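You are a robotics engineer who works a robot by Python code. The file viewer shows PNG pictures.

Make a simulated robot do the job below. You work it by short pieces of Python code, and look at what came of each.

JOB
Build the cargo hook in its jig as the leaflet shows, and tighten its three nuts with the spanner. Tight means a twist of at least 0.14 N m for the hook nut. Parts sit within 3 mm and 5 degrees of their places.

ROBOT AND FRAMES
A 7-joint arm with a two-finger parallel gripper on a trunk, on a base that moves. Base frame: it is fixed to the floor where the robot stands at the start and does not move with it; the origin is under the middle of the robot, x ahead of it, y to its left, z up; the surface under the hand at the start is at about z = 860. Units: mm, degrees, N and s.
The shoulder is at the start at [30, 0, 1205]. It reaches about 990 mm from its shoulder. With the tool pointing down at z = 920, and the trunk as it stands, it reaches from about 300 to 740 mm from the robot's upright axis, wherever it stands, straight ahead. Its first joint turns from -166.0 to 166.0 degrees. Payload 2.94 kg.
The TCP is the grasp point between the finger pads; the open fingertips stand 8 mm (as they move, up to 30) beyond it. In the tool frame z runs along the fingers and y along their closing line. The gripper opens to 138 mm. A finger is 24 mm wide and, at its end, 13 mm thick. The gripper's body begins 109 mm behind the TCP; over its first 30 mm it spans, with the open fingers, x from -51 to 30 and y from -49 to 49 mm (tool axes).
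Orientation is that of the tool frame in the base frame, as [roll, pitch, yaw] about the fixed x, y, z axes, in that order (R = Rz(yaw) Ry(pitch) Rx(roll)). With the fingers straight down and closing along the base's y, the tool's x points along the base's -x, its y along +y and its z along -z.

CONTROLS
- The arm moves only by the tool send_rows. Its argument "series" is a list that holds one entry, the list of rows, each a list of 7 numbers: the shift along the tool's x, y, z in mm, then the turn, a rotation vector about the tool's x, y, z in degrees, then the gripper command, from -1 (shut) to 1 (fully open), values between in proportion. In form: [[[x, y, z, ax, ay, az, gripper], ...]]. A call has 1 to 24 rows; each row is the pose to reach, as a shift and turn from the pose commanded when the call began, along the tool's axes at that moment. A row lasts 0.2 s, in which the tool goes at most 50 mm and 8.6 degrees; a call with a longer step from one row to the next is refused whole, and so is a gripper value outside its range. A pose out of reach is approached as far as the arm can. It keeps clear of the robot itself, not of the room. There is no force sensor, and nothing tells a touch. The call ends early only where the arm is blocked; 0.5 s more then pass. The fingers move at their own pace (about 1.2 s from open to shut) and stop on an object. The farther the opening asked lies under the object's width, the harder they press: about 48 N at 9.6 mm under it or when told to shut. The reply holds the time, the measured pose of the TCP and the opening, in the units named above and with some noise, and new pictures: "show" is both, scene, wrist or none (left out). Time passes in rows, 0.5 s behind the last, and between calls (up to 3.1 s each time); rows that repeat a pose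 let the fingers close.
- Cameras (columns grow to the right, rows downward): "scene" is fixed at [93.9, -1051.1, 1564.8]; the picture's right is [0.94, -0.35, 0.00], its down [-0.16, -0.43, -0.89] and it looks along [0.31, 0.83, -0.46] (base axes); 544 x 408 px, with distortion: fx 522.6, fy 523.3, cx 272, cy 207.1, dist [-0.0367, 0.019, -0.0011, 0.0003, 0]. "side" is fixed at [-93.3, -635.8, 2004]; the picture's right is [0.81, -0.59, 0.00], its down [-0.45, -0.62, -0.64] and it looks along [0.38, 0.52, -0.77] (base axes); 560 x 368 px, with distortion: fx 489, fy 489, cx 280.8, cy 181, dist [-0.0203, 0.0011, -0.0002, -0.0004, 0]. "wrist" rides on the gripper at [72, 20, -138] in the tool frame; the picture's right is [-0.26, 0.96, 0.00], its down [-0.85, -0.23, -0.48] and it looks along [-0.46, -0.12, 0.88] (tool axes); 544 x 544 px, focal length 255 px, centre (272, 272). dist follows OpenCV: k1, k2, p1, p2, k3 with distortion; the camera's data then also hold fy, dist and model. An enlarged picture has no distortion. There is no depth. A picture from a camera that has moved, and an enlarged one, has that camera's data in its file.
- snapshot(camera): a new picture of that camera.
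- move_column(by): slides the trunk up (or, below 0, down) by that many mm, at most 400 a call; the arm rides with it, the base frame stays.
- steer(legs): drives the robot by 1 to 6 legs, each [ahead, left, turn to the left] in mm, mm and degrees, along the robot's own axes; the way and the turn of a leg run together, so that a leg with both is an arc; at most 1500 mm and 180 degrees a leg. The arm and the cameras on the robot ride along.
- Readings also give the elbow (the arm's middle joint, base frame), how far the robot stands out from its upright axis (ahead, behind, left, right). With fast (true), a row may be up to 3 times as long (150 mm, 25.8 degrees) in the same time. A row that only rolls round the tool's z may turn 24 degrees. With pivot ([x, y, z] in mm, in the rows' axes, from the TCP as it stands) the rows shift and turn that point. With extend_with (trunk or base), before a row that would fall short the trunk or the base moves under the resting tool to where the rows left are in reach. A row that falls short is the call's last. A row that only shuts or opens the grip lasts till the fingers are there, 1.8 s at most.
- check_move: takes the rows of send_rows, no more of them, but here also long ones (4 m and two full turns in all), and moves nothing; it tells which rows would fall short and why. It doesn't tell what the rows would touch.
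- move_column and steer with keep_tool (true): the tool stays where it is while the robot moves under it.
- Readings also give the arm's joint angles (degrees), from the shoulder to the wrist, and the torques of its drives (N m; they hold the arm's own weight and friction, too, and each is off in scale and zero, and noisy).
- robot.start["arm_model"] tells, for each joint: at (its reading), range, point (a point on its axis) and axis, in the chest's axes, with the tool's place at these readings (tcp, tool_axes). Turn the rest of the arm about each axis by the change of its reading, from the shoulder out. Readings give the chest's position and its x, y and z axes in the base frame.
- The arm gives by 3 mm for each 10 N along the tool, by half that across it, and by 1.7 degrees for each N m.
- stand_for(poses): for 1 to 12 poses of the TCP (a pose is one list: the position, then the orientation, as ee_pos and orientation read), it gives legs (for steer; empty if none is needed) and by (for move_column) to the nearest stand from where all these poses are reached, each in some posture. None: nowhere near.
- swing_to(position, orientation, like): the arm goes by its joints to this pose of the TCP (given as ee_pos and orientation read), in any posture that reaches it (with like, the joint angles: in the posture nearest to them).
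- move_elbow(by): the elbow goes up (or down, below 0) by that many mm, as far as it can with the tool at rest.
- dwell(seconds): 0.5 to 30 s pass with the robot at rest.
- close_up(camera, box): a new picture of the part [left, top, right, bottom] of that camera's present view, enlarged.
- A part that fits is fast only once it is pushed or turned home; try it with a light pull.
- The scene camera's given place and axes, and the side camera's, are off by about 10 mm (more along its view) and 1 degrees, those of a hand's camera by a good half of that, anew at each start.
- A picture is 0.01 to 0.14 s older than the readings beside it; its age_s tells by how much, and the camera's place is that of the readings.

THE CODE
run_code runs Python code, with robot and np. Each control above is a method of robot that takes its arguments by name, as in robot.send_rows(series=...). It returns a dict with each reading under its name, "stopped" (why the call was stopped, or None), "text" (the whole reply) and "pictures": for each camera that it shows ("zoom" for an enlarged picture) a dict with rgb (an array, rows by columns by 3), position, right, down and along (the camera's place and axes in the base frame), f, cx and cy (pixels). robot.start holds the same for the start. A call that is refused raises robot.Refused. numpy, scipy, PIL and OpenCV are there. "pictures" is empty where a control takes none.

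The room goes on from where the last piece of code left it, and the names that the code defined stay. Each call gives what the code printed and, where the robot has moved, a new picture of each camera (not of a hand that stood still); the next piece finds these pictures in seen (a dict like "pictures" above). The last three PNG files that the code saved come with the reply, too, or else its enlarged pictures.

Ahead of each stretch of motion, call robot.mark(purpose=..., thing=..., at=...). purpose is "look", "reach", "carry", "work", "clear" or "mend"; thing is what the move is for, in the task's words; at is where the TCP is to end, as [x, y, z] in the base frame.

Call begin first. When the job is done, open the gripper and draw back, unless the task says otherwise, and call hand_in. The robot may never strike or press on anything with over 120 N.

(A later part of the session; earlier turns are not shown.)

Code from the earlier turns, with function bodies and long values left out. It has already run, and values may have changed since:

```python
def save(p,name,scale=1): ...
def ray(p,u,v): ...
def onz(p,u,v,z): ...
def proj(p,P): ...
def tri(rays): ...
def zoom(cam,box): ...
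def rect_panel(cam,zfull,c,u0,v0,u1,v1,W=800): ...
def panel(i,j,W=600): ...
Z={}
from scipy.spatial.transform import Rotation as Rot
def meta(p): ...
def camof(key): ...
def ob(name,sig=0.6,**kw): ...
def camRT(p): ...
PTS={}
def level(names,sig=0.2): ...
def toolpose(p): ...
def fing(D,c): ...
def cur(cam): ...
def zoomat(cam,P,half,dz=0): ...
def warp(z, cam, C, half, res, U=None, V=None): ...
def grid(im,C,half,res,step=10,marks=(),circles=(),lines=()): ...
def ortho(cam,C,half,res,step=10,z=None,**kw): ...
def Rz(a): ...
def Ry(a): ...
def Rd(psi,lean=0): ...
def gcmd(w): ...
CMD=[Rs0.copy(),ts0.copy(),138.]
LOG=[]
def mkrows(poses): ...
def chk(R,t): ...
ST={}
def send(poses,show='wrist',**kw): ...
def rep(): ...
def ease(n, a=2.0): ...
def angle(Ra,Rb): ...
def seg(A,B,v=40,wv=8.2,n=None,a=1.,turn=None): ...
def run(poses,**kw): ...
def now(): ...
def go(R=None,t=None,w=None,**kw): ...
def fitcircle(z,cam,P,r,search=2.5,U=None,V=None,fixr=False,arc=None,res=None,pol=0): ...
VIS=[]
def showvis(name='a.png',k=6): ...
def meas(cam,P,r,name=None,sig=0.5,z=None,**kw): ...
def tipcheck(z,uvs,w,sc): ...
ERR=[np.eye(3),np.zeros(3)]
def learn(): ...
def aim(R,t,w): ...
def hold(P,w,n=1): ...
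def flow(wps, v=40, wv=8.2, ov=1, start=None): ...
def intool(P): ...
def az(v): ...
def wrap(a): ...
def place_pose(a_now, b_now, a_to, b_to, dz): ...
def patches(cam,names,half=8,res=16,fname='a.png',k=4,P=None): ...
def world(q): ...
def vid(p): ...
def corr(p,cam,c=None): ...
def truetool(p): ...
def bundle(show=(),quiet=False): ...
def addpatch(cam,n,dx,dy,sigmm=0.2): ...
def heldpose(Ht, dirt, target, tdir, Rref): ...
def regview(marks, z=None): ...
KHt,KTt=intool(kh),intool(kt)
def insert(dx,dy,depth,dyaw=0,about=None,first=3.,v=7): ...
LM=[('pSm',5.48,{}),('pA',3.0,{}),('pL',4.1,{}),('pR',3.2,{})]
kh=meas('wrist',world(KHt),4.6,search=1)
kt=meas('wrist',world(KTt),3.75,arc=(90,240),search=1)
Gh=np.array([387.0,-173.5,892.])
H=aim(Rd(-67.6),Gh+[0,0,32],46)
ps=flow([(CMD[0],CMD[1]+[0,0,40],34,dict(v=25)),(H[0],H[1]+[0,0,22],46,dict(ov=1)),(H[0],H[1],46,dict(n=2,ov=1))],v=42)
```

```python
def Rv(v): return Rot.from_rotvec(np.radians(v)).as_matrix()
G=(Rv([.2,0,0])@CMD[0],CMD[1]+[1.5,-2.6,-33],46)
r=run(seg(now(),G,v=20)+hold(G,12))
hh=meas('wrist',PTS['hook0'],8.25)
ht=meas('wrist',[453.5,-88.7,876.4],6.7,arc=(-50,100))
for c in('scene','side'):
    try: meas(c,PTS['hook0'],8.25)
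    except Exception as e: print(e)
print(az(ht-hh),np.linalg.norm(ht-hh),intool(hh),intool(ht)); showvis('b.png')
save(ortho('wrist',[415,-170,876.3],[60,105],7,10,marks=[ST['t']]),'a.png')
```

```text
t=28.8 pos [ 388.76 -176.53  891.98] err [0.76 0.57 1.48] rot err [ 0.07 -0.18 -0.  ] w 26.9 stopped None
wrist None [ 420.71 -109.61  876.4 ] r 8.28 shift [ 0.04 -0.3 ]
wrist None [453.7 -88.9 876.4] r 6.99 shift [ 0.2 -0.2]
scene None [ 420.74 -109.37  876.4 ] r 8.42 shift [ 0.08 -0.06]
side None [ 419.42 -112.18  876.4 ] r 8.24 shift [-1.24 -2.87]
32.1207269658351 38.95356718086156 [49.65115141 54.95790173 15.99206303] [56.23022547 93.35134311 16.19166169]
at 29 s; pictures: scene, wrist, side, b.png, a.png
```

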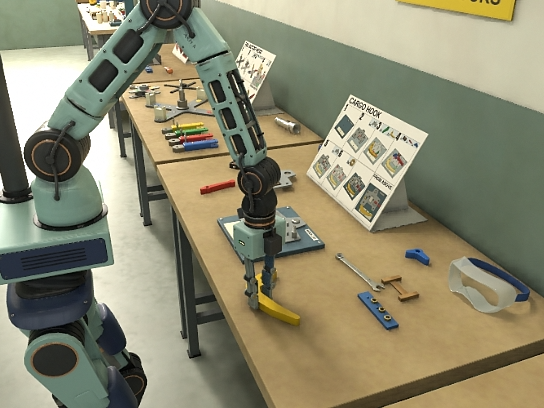

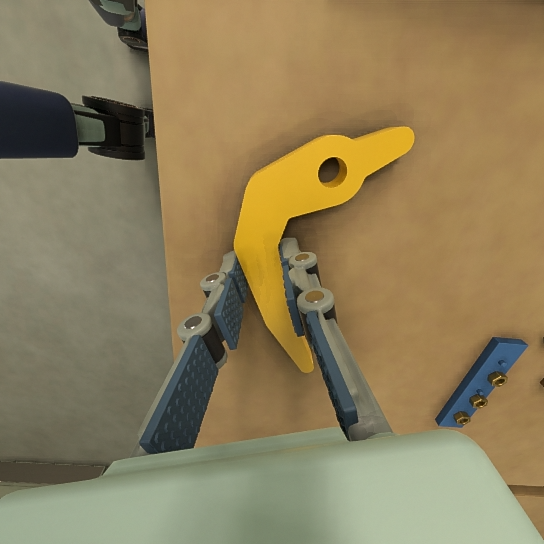

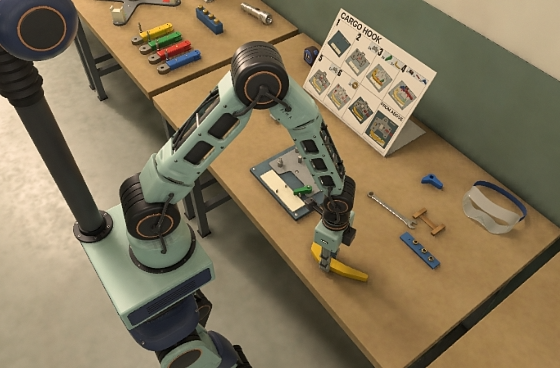

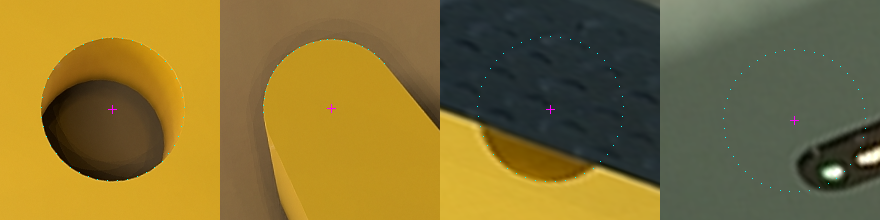

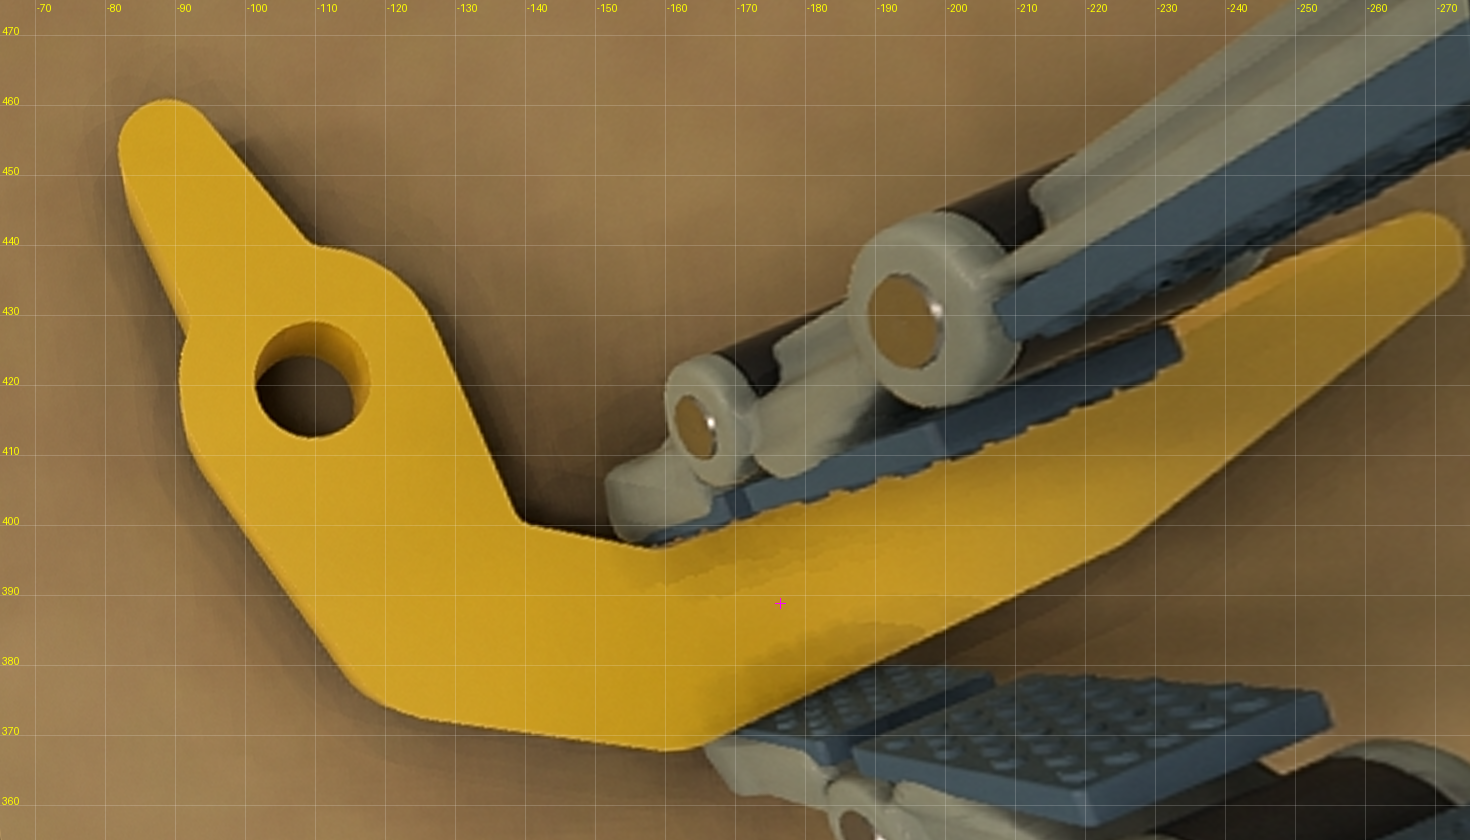

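```python
VIS.clear()
hp=meas('wrist',[438.6,-268.2,876.4],6.1,arc=(200,370),search=1.5)
HHt,HTt,HPt=intool(hh),intool(ht),intool(hp); Rref=ST['R'].copy(); print(az(hp-hh))
Rp,tp=heldpose(HHt,HPt-HHt,np.r_[PTS['pA'][:2],914+4+16.3],az(hp-hh)-19.2,Rref)
ERR[1]=np.array([.5,.8,1.2])
H=aim(Rp,tp,12)
ps=flow([(CMD[0],CMD[1]+[0,0,70],12,dict(v=28)),(H[0],H[1]+[0,0,12],12,dict(ov=1)),(H[0],H[1],12,dict(n=3,ov=0))],v=40)
robot.mark(purpose='carry',thing='yellow hook',at=[float(x) for x in tp-[0,0,40]])
r=run(ps)
L=regview([('pSm',5.48,dict(search=2.5)),('pL',4.1,dict(search=2.5)),('pR',3.2,dict(search=2.5)),('pC',3.0,dict(search=2.5))])
hh=meas('wrist',world(HHt),8.27,search=1.5);ht=meas('wrist',world(HTt),7,arc=(-70,80),search=1.5);hp=meas('wrist',world(HPt),6.1,arc=(180,350),search=1.5)
print('offset',(PTS['pA']-hh).round(2),az(hp-hh))
showvis('b.png',7)
save(zoomat('scene',[450,110,900],90),'a.png',2)
```

```text
wrist None [ 438.61 -268.23  876.4 ] r 6.01 shift [ 0.01 -0.03]
-83.56124580432554
t=32.1 pos [423.99 115.08 948.73] err [-0.38  0.31  0.05] rot err [-0.3   0.27  0.3 ] w 26.9 stopped None
  pSm [-0.92 -0.43] r 5.48;  pL [-0.8  -0.96] r 4.51;  pR [-1.02 -0.65] r 3.45;  pC [-1.09  0.19] r 2.96;
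 view [ 0.44  1.2   0.57 -0.19 -0.11 -0.04] res mm [ 0.15  0.2  -0.1  -0.18  0.1  -0.2  -0.11  0.18]
wrist None [476.31 169.06 933.14] r 8.29 shift [-0.02 -0.02]
wrist None [514.21 177.93 932.96] r 7.01 shift [-0.05 -0.03]
wrist None [441.76  13.22 934.55] r 5.99 shift [-0.01 -0.02]
offset [  0.74  -0.8  -19.23] -102.5002084902116
at 32 s; pictures: scene, wrist, side, b.png, a.png
```

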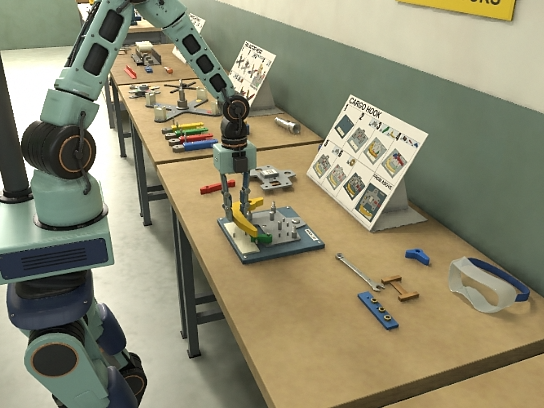

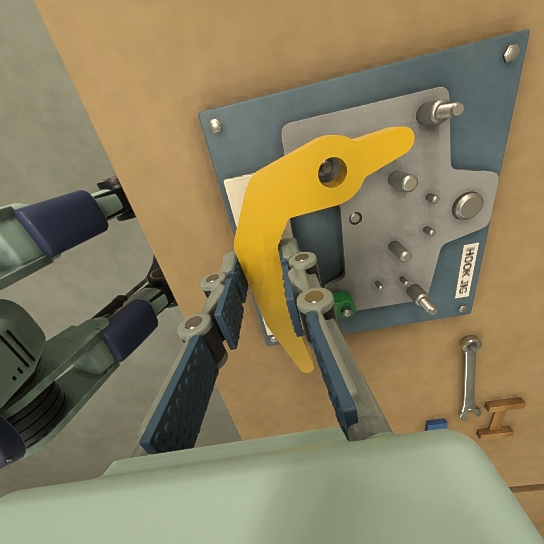

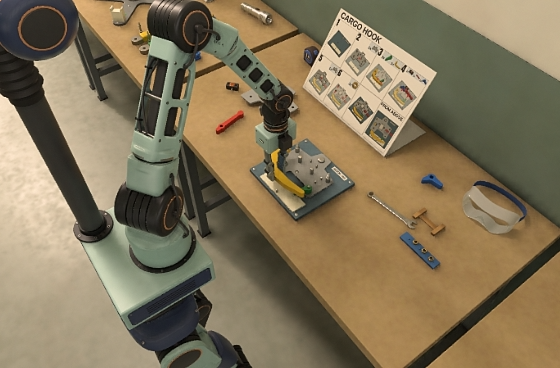

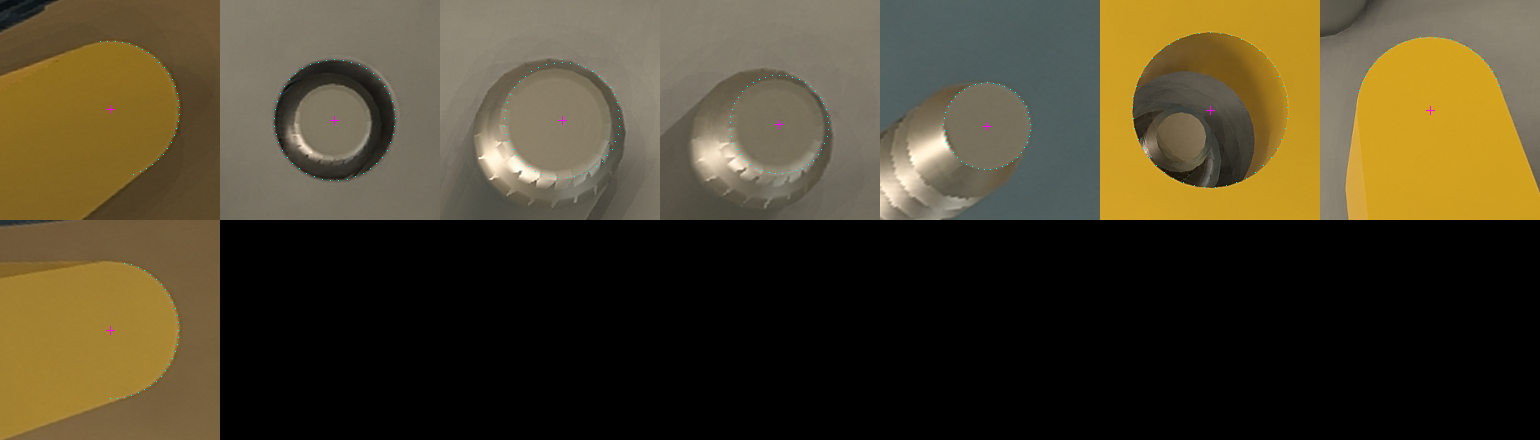

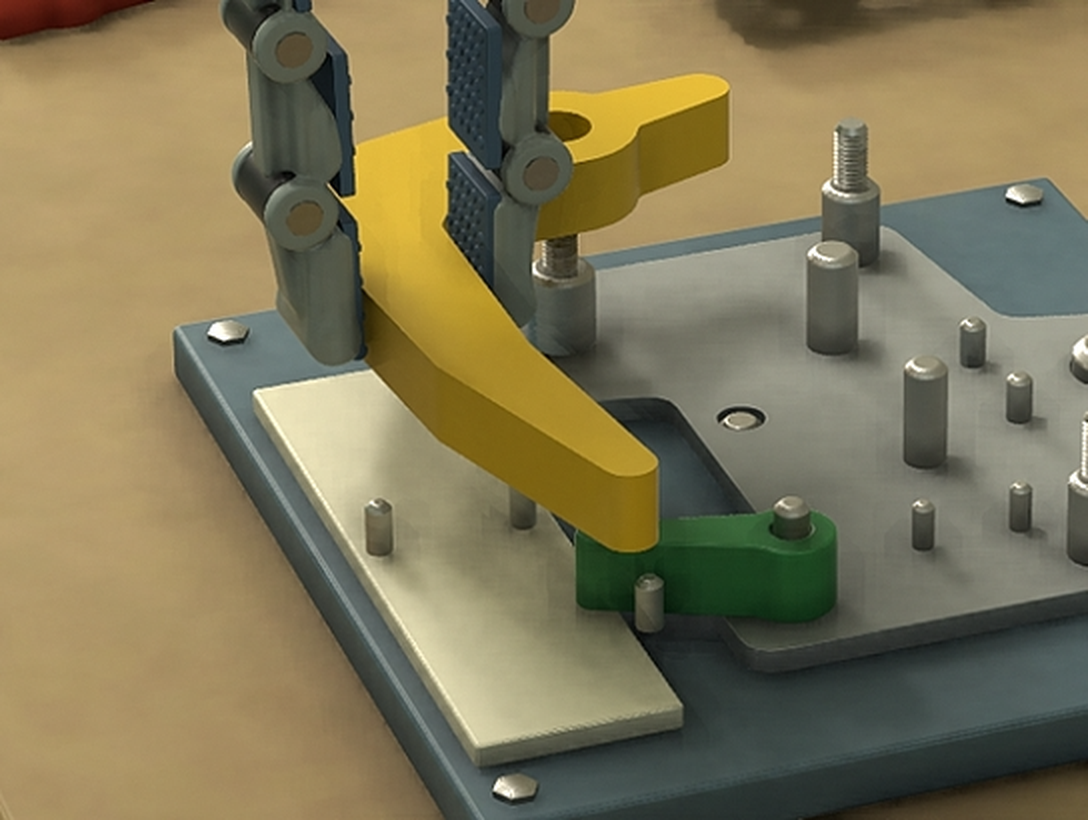

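```python
L=regview([('pSm',5.48,{}),('pA',3.0,{}),('pC',3.0,{}),('pK',2.1,{})]); VIS.clear()
hh=meas('wrist',world(HHt),8.27,search=1.5);hp=meas('wrist',world(HPt),6.1,arc=(180,350),search=1.5);print('offset',(PTS['pA']-hh).round(2),az(hp-hh))
pB=meas('wrist',PTS['pB'],3.0); print(meas('scene',PTS['pB'],3.0))
for nm,a,b,c in [('gOut',(219,430),(396,506),(497,325)),('gIn',(339,408),(473,461),(538,461)),('gK',(445,492),(590,541),(349,561))]:
    P,e=tri([ray(corr(Z['sc_j'],'scene'),a[0]/2.2+.15,a[1]/2.2+.45),ray(corr(Z['si_j'],'side'),b[0]/2.2+.15,b[1]/2.2+.45),ray(corr(Z['w_j'],'wrist'),c[0]/2.2+.15,c[1]/2.2+.45)]); PTS[nm]=P; print(nm,P.round(2),e)
# hook outline from the table, relative to its eye
out=np.array([(400.2,-139.5),(396.6,-158.5),(417,-214),(444.2,-265.5),(438.6,-274.2),(433.8,-272),(397.8,-226),(368.5,-164)])-[420.71,-109.61]
for tdir in(-102.5,-102.9):
    Q=Rz(tdir+83.56)[:2,:2]; O=out@Q.T+PTS['pA'][:2]
    def dist(P): return min(np.linalg.norm(a+np.clip((P-a)@(b-a)/((b-a)@(b-a)),0,1)*(b-a)-P) for a,b in zip(O[:-1],O[1:]))
    print(tdir,'gap out',dist(PTS['gOut'][:2])-2.6,'in',dist(PTS['gIn'][:2])-2.6,'keeper',dist(np.array([446.9,52.9]))-3.7)
showvis('b.png')
save(ortho('scene',[450,50,895],20,15,5),'a.png')
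```

```text
pSm [-0.13  0.22] r 5.51;  pA [-0.09  0.83] r 2.96;  pC [0.07 0.18] r 2.98;  pK [-0.29 -0.34] r 2.42;
 view [ 0.62  0.15 -0.22  0.07 -0.26  0.06] res mm [-0.08 -0.16 -0.    0.1   0.02  0.23  0.07 -0.22]
wrist None [476.43 168.16 932.72] r 8.29 shift [-0.02 -0.02]
wrist None [442.18  12.3  933.35] r 6.00 shift [0.   0.02]
offset [  0.62   0.1  -18.81] -102.39538587047815
wrist None [554.78 185.36 913.86] r 2.97 shift [-0.18  1.17]
scene None [552.85 181.13 913.86] r 3.03 shift [-2.1  -3.07]
[552.85451371 181.12869587 913.86481592]
gOut [409.34  89.83 890.4 ] [0.1, 0.2, 0.2]
gIn [442.16  90.48 890.41] [0.4, 0.5, 0.7]
gK [454.31  39.55 890.28] [0.4, 0.2, 0.5]
-102.5 gap out 2.929552966616827 in 0.3256780459296129 keeper 0.6935243641866498
-102.9 gap out 2.435850415526891 in 0.8641628835784343 keeper 1.4577657803518713
at 32 s; pictures: b.png, a.png
```

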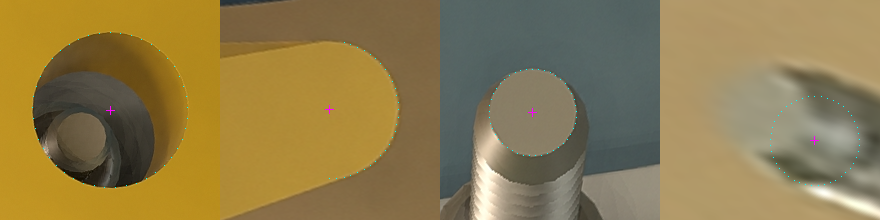

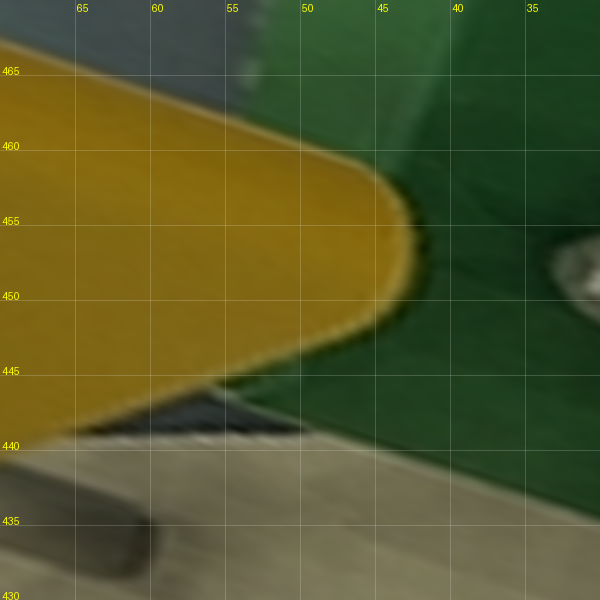

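```python
r=insert(.5,0,39,dyaw=-.95,about=hh,v=8)
L=regview([('pSm',5.48,dict(search=2.5)),('pA',3.0,dict(search=2.5)),('pC',3.0,dict(search=2.5)),('pL',4.1,dict(search=2.5))])
hh=meas('wrist',world(HHt),8.27,search=1.5);hp=meas('wrist',world(HPt),6.1,arc=(180,350),search=1.5);print('offset',(PTS['pA']-hh).round(2),az(hp-hh))
showvis('b.png')
save(zoomat('scene',[450,110,890],90),'a.png',2)
```

```text
t=33.7 pos [424.04 117.45 911.97] err [0.03 1.82 2.29] rot err [-0.02 -0.13  0.13] w 26.9 stopped None
went down 36.54 of 39 dtq [-0.52  0.67  0.36  0.84 -0.08  0.26 -0.05]
  pSm [-0.6   0.82] r 5.48;  pA [-0.23  1.07] r 2.94;  pC [-1.29  1.71] r 2.95;  pL [-0.43  0.46] r 4.42;
 view [ 0.22 -0.76  0.55 -0.14 -0.11  0.16] res mm [ 0.08 -0.13  0.07  0.39  0.01  0.14 -0.16 -0.27]
wrist None [477.09 168.68 897.02] r 8.31 shift [-0.02 -0.05]
wrist None [440.08  13.7  897.31] r 6.02 shift [0.03 0.23]
offset [-0.03 -0.42 16.89] -103.43033939917825
at 34 s; pictures: scene, wrist, side, b.png, a.png
```

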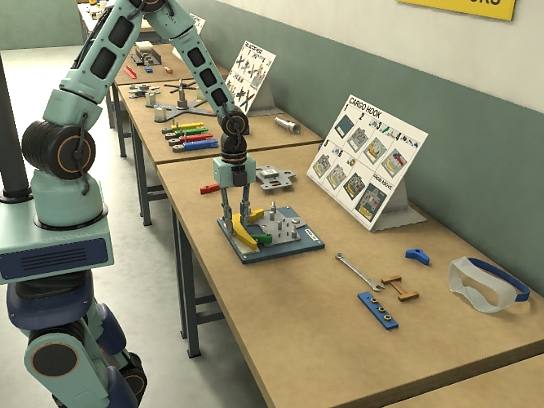

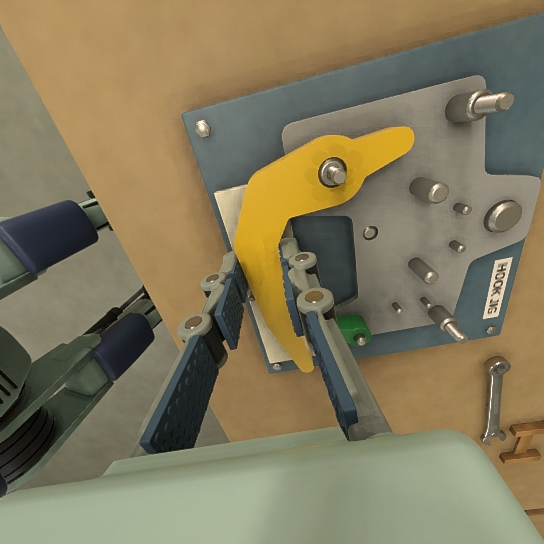

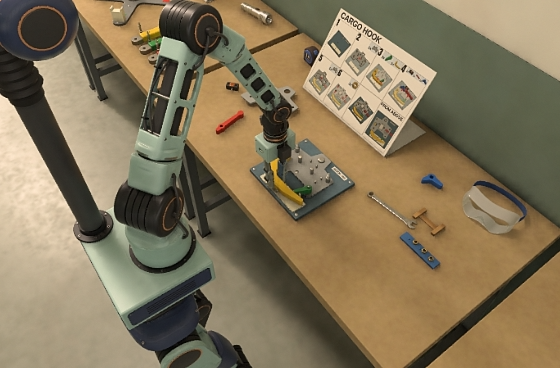

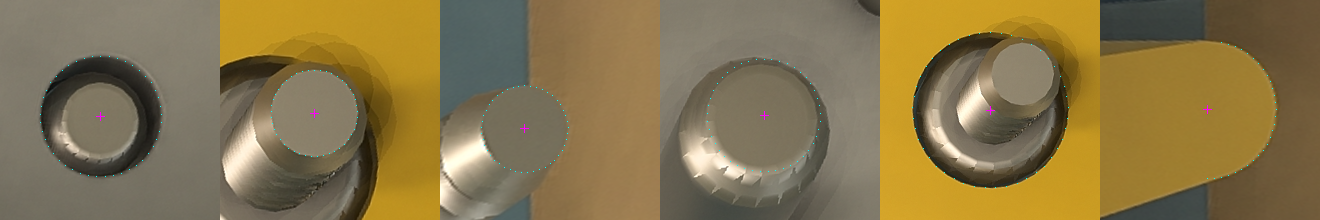

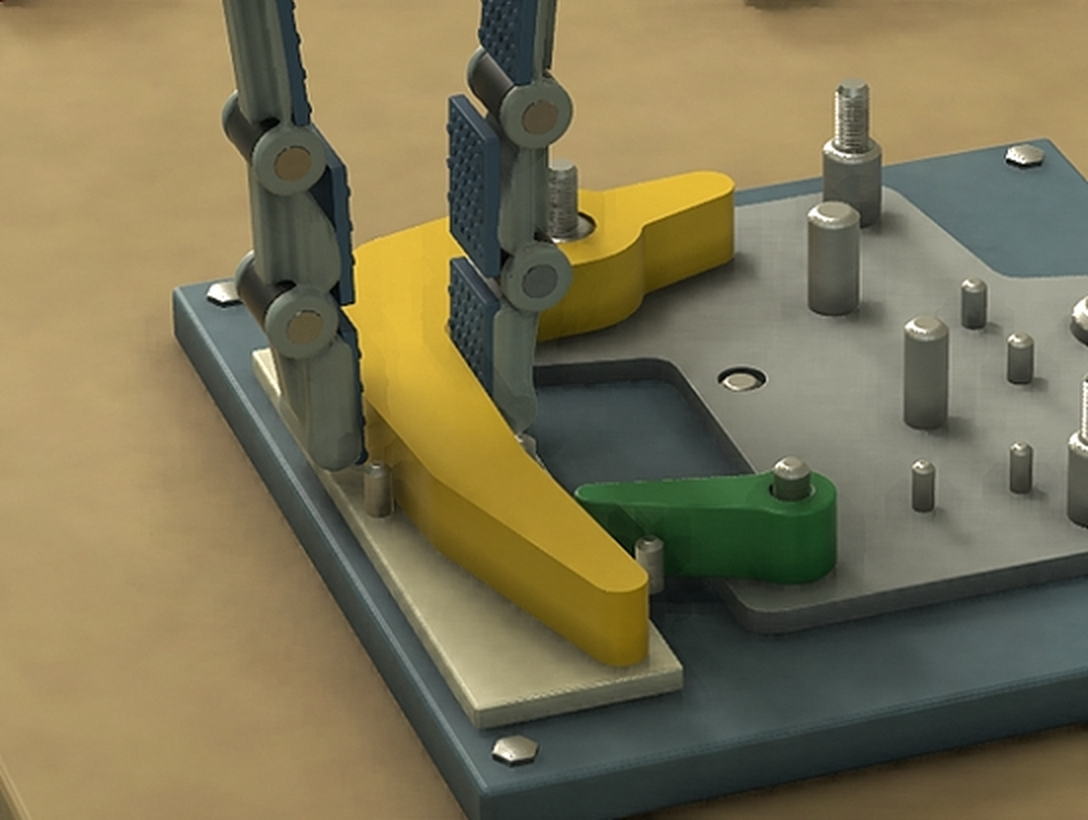

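```python
def tricirc(P,r,cams=('wrist','scene','side'),**kw):
    rs=[]
    for c in cams:
        z=zoomat(c,P,r+8); Q,rr=fitcircle(z,c,P,r,**kw); o=corr(z,c)['position']; rs.append((o,(Q-o)/np.linalg.norm(Q-o)))
    X,e=tri(rs); print('tri',X.round(2),e); return X
tricirc(world(HTt)-[0,0,1],7,arc=(-70,80),search=3.5)
tricirc(world(HPt)-[0,0,1],6,arc=(-130,10),search=3.5)
tricirc([446.9,52.9,895.],3.7,cams=('scene','side'),arc=(90,250),search=2)
showvis('b.png',8)
save(np.hstack([ortho('side',[450,35,896],28,12,5),ortho('scene',[450,35,896],28,12,5)]),'a.png')
```

```text
tri [514.37 176.28 896.58] [1.2, 1.7, 2.7]
tri [439.86  14.48 897.82] [0.3, 0.3, 0.1]
tri [445.88  50.16 897.35] [0.1, 0.1]
at 34 s; pictures: b.png, a.png
```

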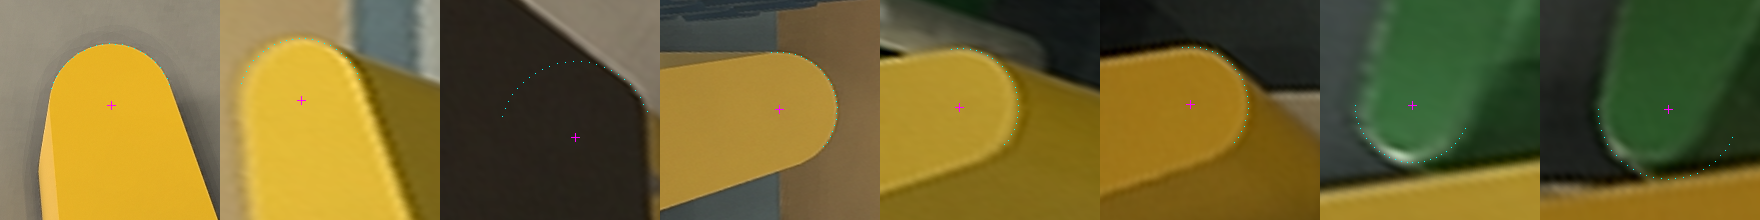

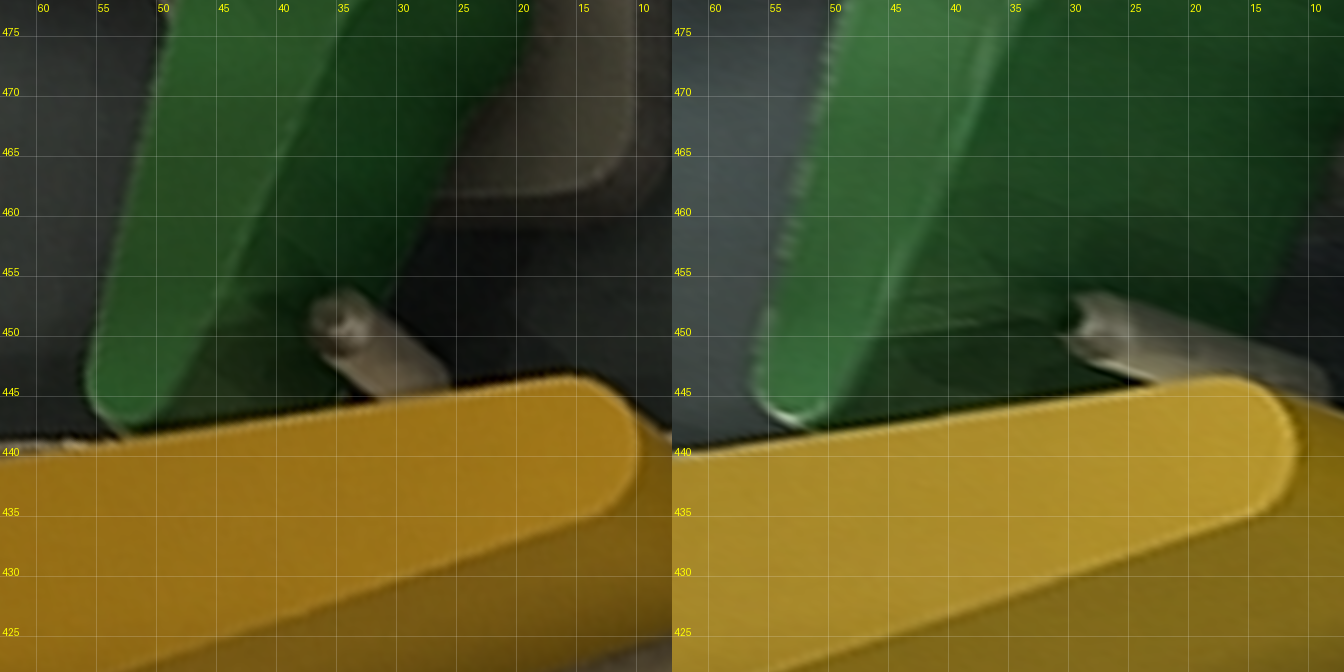

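```python
VIS.clear()
G=(CMD[0],CMD[1]+[0,0,-1.3],12)
r=run([G,G]+hold(G,42))
def tipz(w): return np.interp(w,[0,13,20,36,46,69,86,138],[27.2,28.1,28.3,28.4,28.1,26.6,24.7,7.7])
robot.mark(purpose='clear',thing='yellow hook',at=[float(x) for x in CMD[1]+[0,0,55]])
sm=(PTS['sw1']+PTS['sw2'])/2; sdir=az(PTS['sw2']-PTS['sw1']); print(sm,sdir,np.linalg.norm(PTS['sw2']-PTS['sw1']))
Rsw=Rd(sdir+90,-15); fw=Rz(sdir+90)@[1,0,0]
Gs=np.r_[(sm+1.5*fw)[:2],864.]-tipz(40)*Rsw[:,2]
H=aim(Rsw,Gs+[0,0,34],56)
ps=flow([(CMD[0],CMD[1]+[0,0,55],42,dict(v=28)),(H[0],H[1]+[0,0,28],56,dict(ov=1)),(H[0],H[1],56,dict(n=3,ov=1))],v=42); print(len(ps))
print(robot.check_move(series=[mkrows(ps[:24])])['text'])
robot.mark(purpose='reach',thing='black switch',at=[float(x) for x in Gs])
r=run(ps); print(r['joint angles'])
s1=meas('wrist',PTS['sw1'],3.6);s2=meas('wrist',PTS['sw2'],3.6)
save(ortho('wrist',[560,580,876.3],35,12,5,marks=[world([0,0,28.3])]),'a.png');showvis('b.png')
```

```text
t=34.6 pos [423.89 116.88 908.95] err [-0.12  1.25  0.57] rot err [-0.06 -0.01  0.09] w 41.6 stopped None
[562.38623214 582.85691537 876.43915658] -49.930299439062686 27.952899345757853
20
every row is in reach
t=39.3 pos [557.98 579.65 925.45] err [0.55 1.34 1.34] rot err [ 0.06 -0.22 -0.02] w 55.4 stopped None
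[-47.7, 84.3, 6.4, 14.5, -9.2, 66.3, 10.1]
wrist None [553.66 593.89 876.43] r 3.59 shift [0.27 0.34]
wrist None [571.81 572.57 876.44] r 3.58 shift [0.43 0.41]
at 39 s; pictures: scene, wrist, side, a.png, b.png
```

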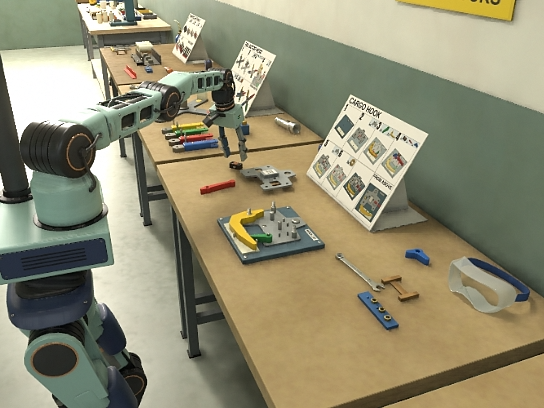

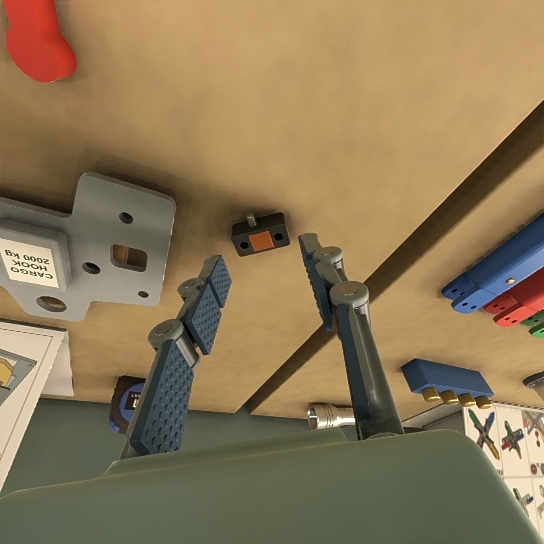

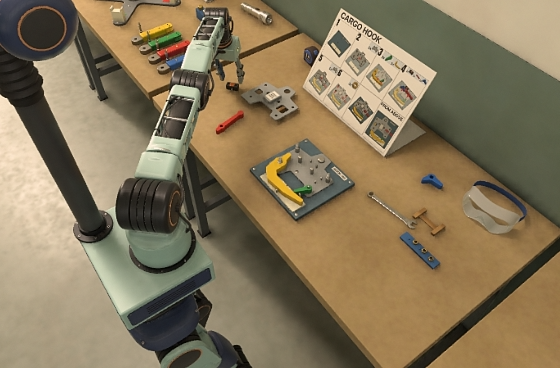

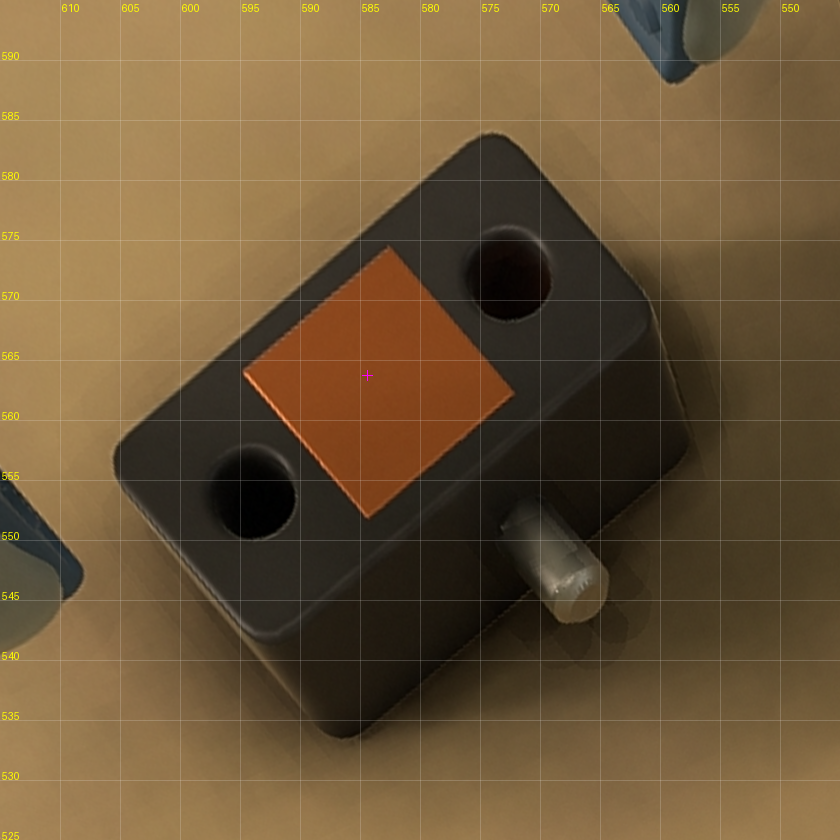

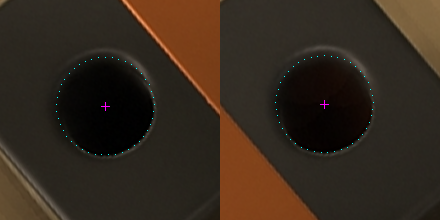

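```python
G=(CMD[0],CMD[1]+[.1,-.3,-33.8],56)
ps=seg(now(),G,v=18)+hold(G,25)
c=robot.check_move(series=[mkrows(ps)])['text'];print(c)
if 'every row' in c:
    r=run(ps); print(r['joint angles'],r['trunk travel left (down, up)'])
    L=regview([('covA',4.55,dict(search=2)),('covB',4.55,dict(search=2))])
    s1=meas('wrist',PTS['sw1'],3.6);s2=meas('wrist',PTS['sw2'],3.6); print(np.linalg.norm(s1-s2),az(s2-s1))
    showvis('b.png')
```

```text
every row is in reach
t=40.8 pos [557.83 575.23 892.04] err [ 0.3  -2.78  1.72] rot err [-0.01 -0.25 -0.  ] w 44.0 stopped None
[-48.0, 91.4, 6.5, 6.5, -9.2, 67.3, 9.5] [-425.0, 29.0]
  covA [ 1.39 -1.25] r 4.58;  covB [ 1.62 -1.09] r 4.59;
 view [-0.69  1.06 -0.57  0.04 -0.02 -0.03] res mm [ 0.02 -0.03 -0.    0.02]
wrist None [554.38 592.25 876.43] r 3.55 shift [ 0.99 -1.3 ]
wrist None [572.21 570.85 876.44] r 3.55 shift [ 0.83 -1.31]
27.85811501123861 -50.18972163274476
at 41 s; pictures: scene, wrist, side, b.png
```

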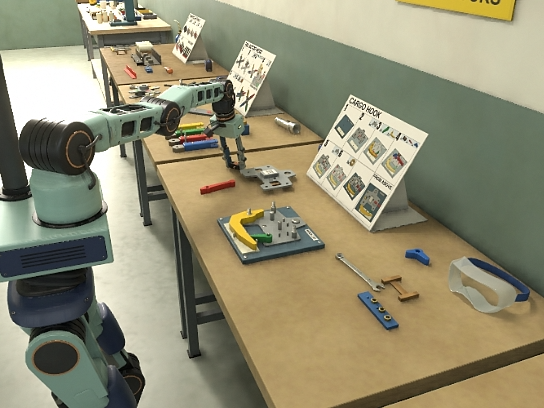

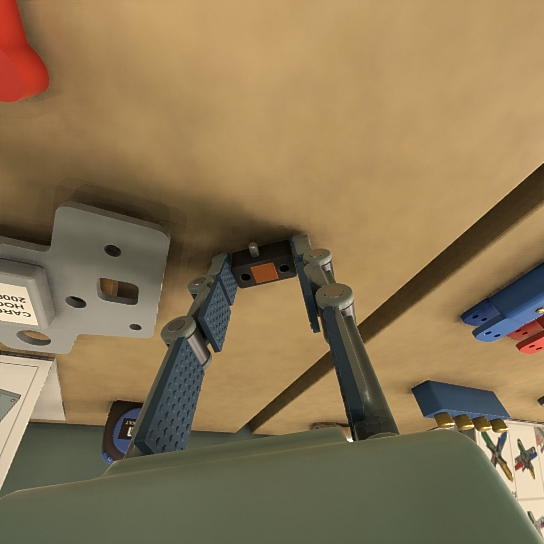

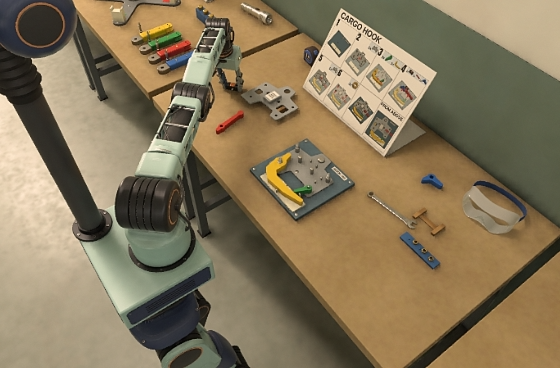

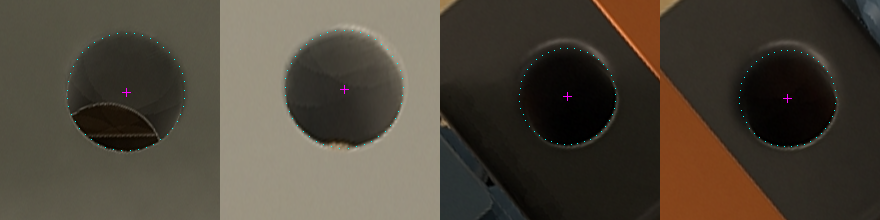

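```python
S1t,S2t=intool(s1),intool(s2); Rref=ST['R'].copy()
wm=(PTS['pW1']+PTS['pW2'])/2
Rp,tp=heldpose((S1t+S2t)/2,S2t-S1t,np.r_[wm[:2],889.2+4+18],az(PTS['pW1']-PTS['pW2']),Rref)
H=aim(Rp,tp,25)
ps=flow([(CMD[0],CMD[1]+[-10,-10,72],25,dict(v=28)),(H[0],H[1]+[0,0,36],25,dict(ov=2)),(H[0],H[1],25,dict(v=14,ov=0))],v=42);print(len(ps))
print(robot.check_move(series=[mkrows(ps[:24])])['text'])
robot.mark(purpose='carry',thing='black switch',at=[float(x) for x in tp-[0,0,15]])
r=run(ps)
L=regview([('pSm',5.48,dict(search=2.5)),('pA',3.0,dict(search=2.5)),('pC',3.0,dict(search=2.5)),('pK',2.1,dict(search=2.5))])
s1=meas('wrist',world(S1t),3.55,search=1);s2=meas('wrist',world(S2t),3.55,search=1)
print('offset',(wm-(s1+s2)/2).round(2),az(s2-s1),az(PTS['pW1']-PTS['pW2']))
showvis('b.png')
save(zoomat('scene',[520,110,890],70),'a.png',2)
```

```text
18
every row is in reach
t=44.8 pos [556.26 111.   924.91] err [ 1.37  0.45 -0.12] rot err [0.06 0.05 0.36] w 44.0 stopped None
  pSm [ 1.18 -0.51] r 5.50;  pA [ 1.28 -0.31] r 2.97;  pC [ 0.99 -0.12] r 2.98;  pK [ 1.  -0.7] r 2.42;
 view [-1.14  0.51 -0.06 -0.07 -0.18  0.04] res mm [ 0.04 -0.12 -0.03 -0.04 -0.33  0.08  0.21  0.05]
wrist None [562.87 125.75 909.83] r 3.58 shift [-0.03  0.01]
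wrist None [563.57  97.89 909.84] r 3.58 shift [-0.01  0.  ]
offset [  0.26  -0.22 -20.65] -88.5467313148861 -88.98179915733085
at 45 s; pictures: scene, wrist, side, b.png, a.png
```

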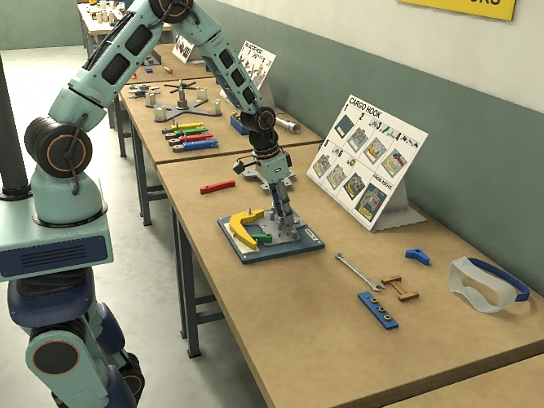

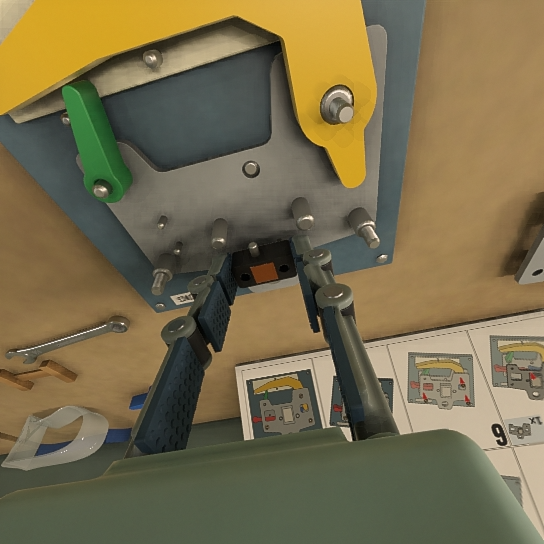

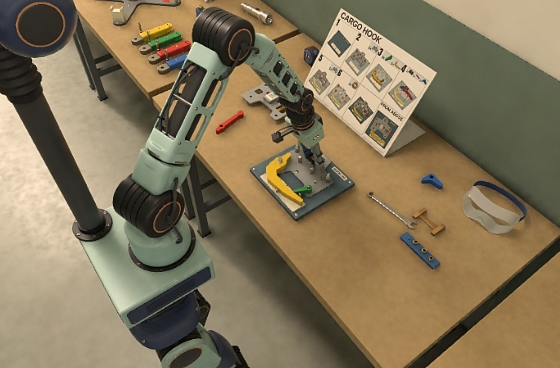

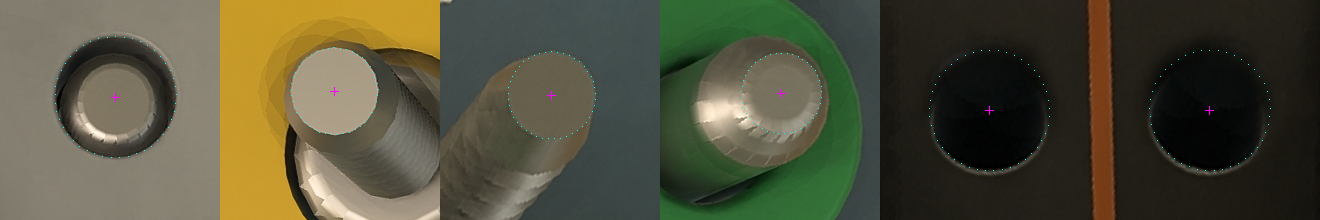

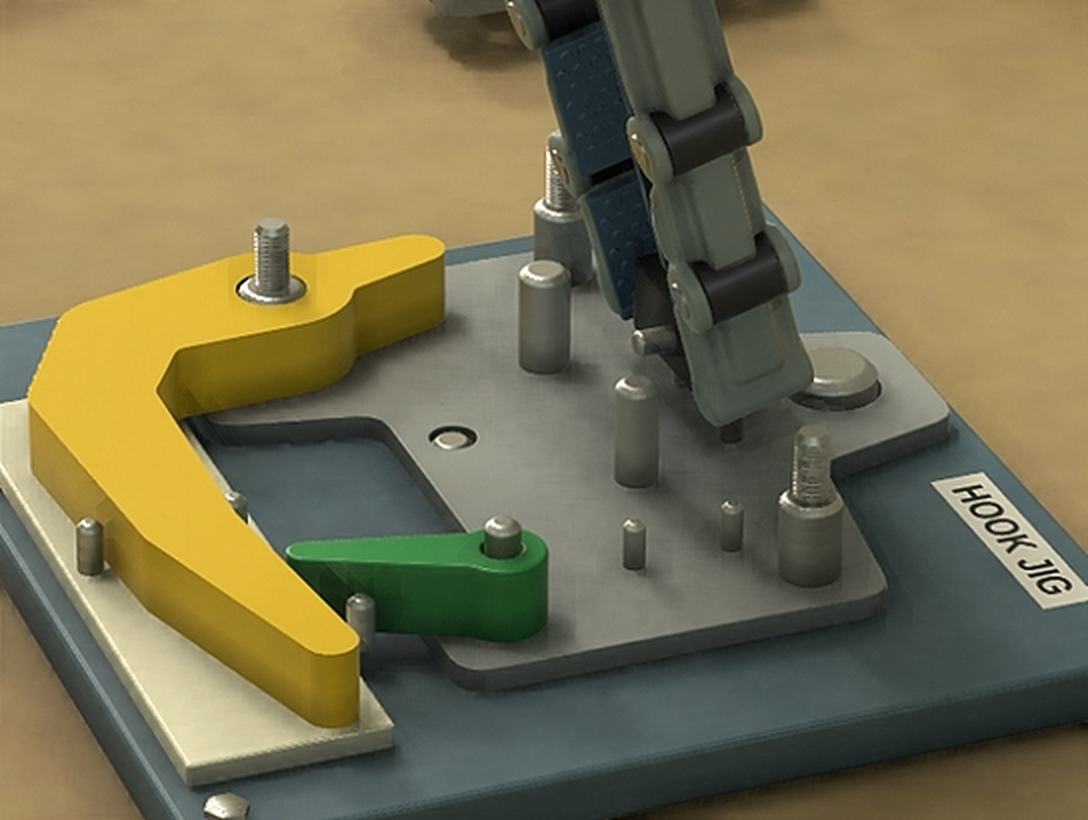

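```python
r=insert(.25,-.2,15,dyaw=-.4,about=(s1+s2)/2,v=5)
L=regview([('pSm',5.48,dict(search=2.5)),('pA',3.0,dict(search=2.5)),('pC',3.0,dict(search=2.5)),('pK',2.1,dict(search=2.5))])
s1=meas('wrist',world(S1t),3.55,search=1);s2=meas('wrist',world(S2t),3.55,search=1)
print('offset',(wm-(s1+s2)/2).round(2),az(s2-s1))
VIS.clear()
save(zoomat('scene',[540,110,890],50),'a.png',1.6)
```

```text
t=46.0 pos [555.92 109.48 923.14] err [ 0.78 -0.93 13.11] rot err [-0.05 -0.64  0.06] w 44.0 stopped None
went down 1.71 of 15 dtq [-0.15  8.29  0.68  4.99  0.08  0.5   0.02]
  pSm [-0.03 -1.69] r 5.50;  pA [ 0.11 -1.34] r 2.97;  pC [-0.19 -1.65] r 2.99;  pK [-0.41 -1.99] r 2.43;
 view [ 0.22  1.73 -0.34 -0.06 -0.17  0.14] res mm [ 0.05 -0.14 -0.03 -0.04 -0.27  0.06  0.22  0.09]
wrist None [564.18 125.35 907.85] r 3.59 shift [-0.07  0.03]
wrist None [564.59  97.48 907.92] r 3.59 shift [-0.05  0.  ]
offset [ -0.91   0.18 -18.7 ] -89.14700446134971
at 46 s; pictures: scene, wrist, side, a.png
```

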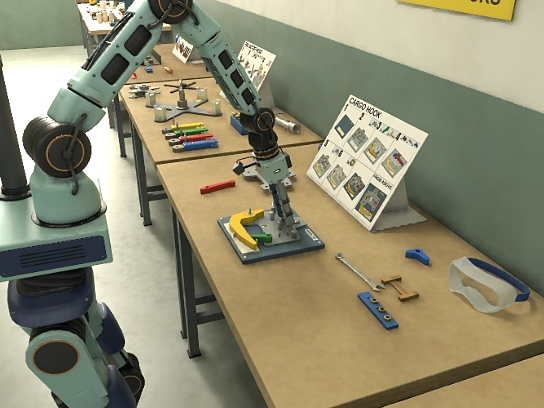

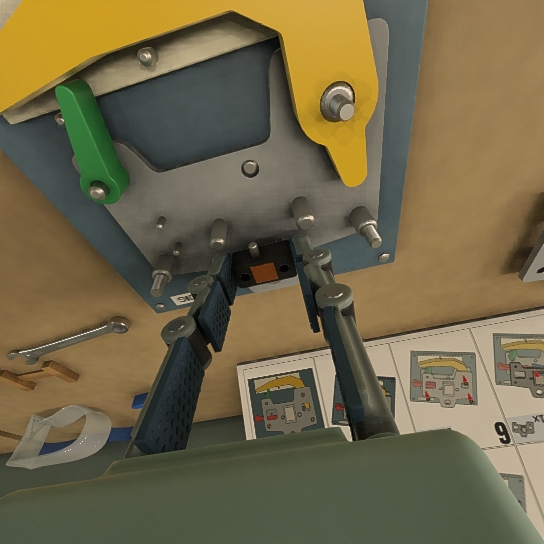

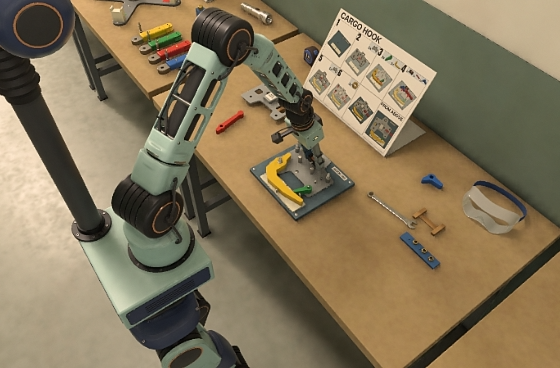

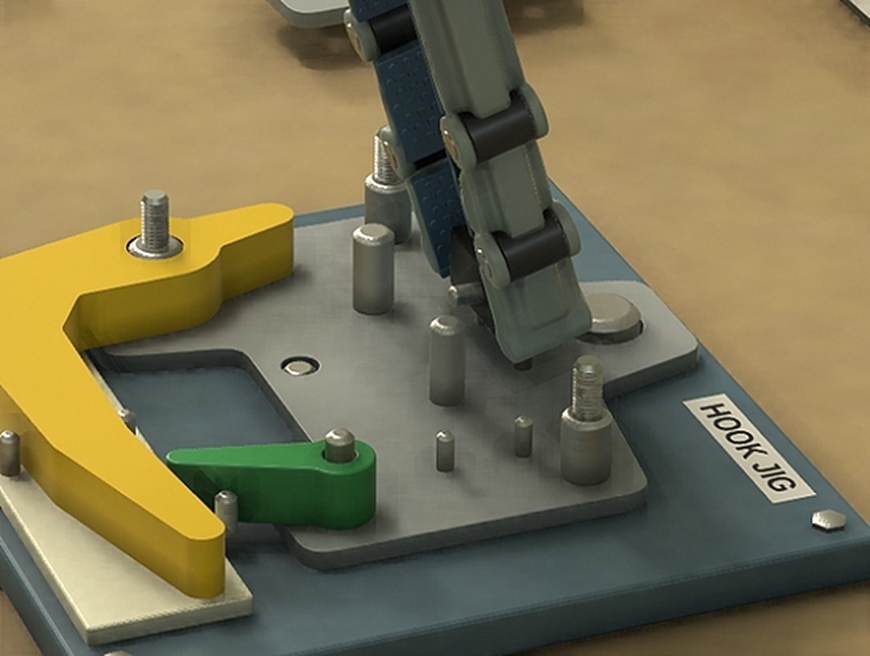

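```python
def vwarp(cam,C,half,res,axis):
    # vertical plane through C: up = z, left = axis
    z=zoomat(cam,C,max(np.broadcast_to(half,(2,))),dz=np.broadcast_to(half,(2,))[0])
    return grid(warp(z,cam,C,half,res,np.array([0,0,1.]),np.array(axis,float)),[C[2],np.dot(C,axis),0],half,res,5)
save(zoomat('wrist',[560,111,900],28),'a.png',2)
save(np.hstack([zoomat('scene',[560,111,895],15)['rgb'][:369],zoomat('side',[560,111,895],15)['rgb']]),'b.png',1.6)
save(np.hstack([vwarp('wrist',[554.3,111.4,897],[18,30],14,[0,1,0]),vwarp('scene',[554.3,111.4,897],[18,30],14,[0,1,0])]),'c.png')
```

```text
at 46 s; pictures: a.png, b.png, c.png
```

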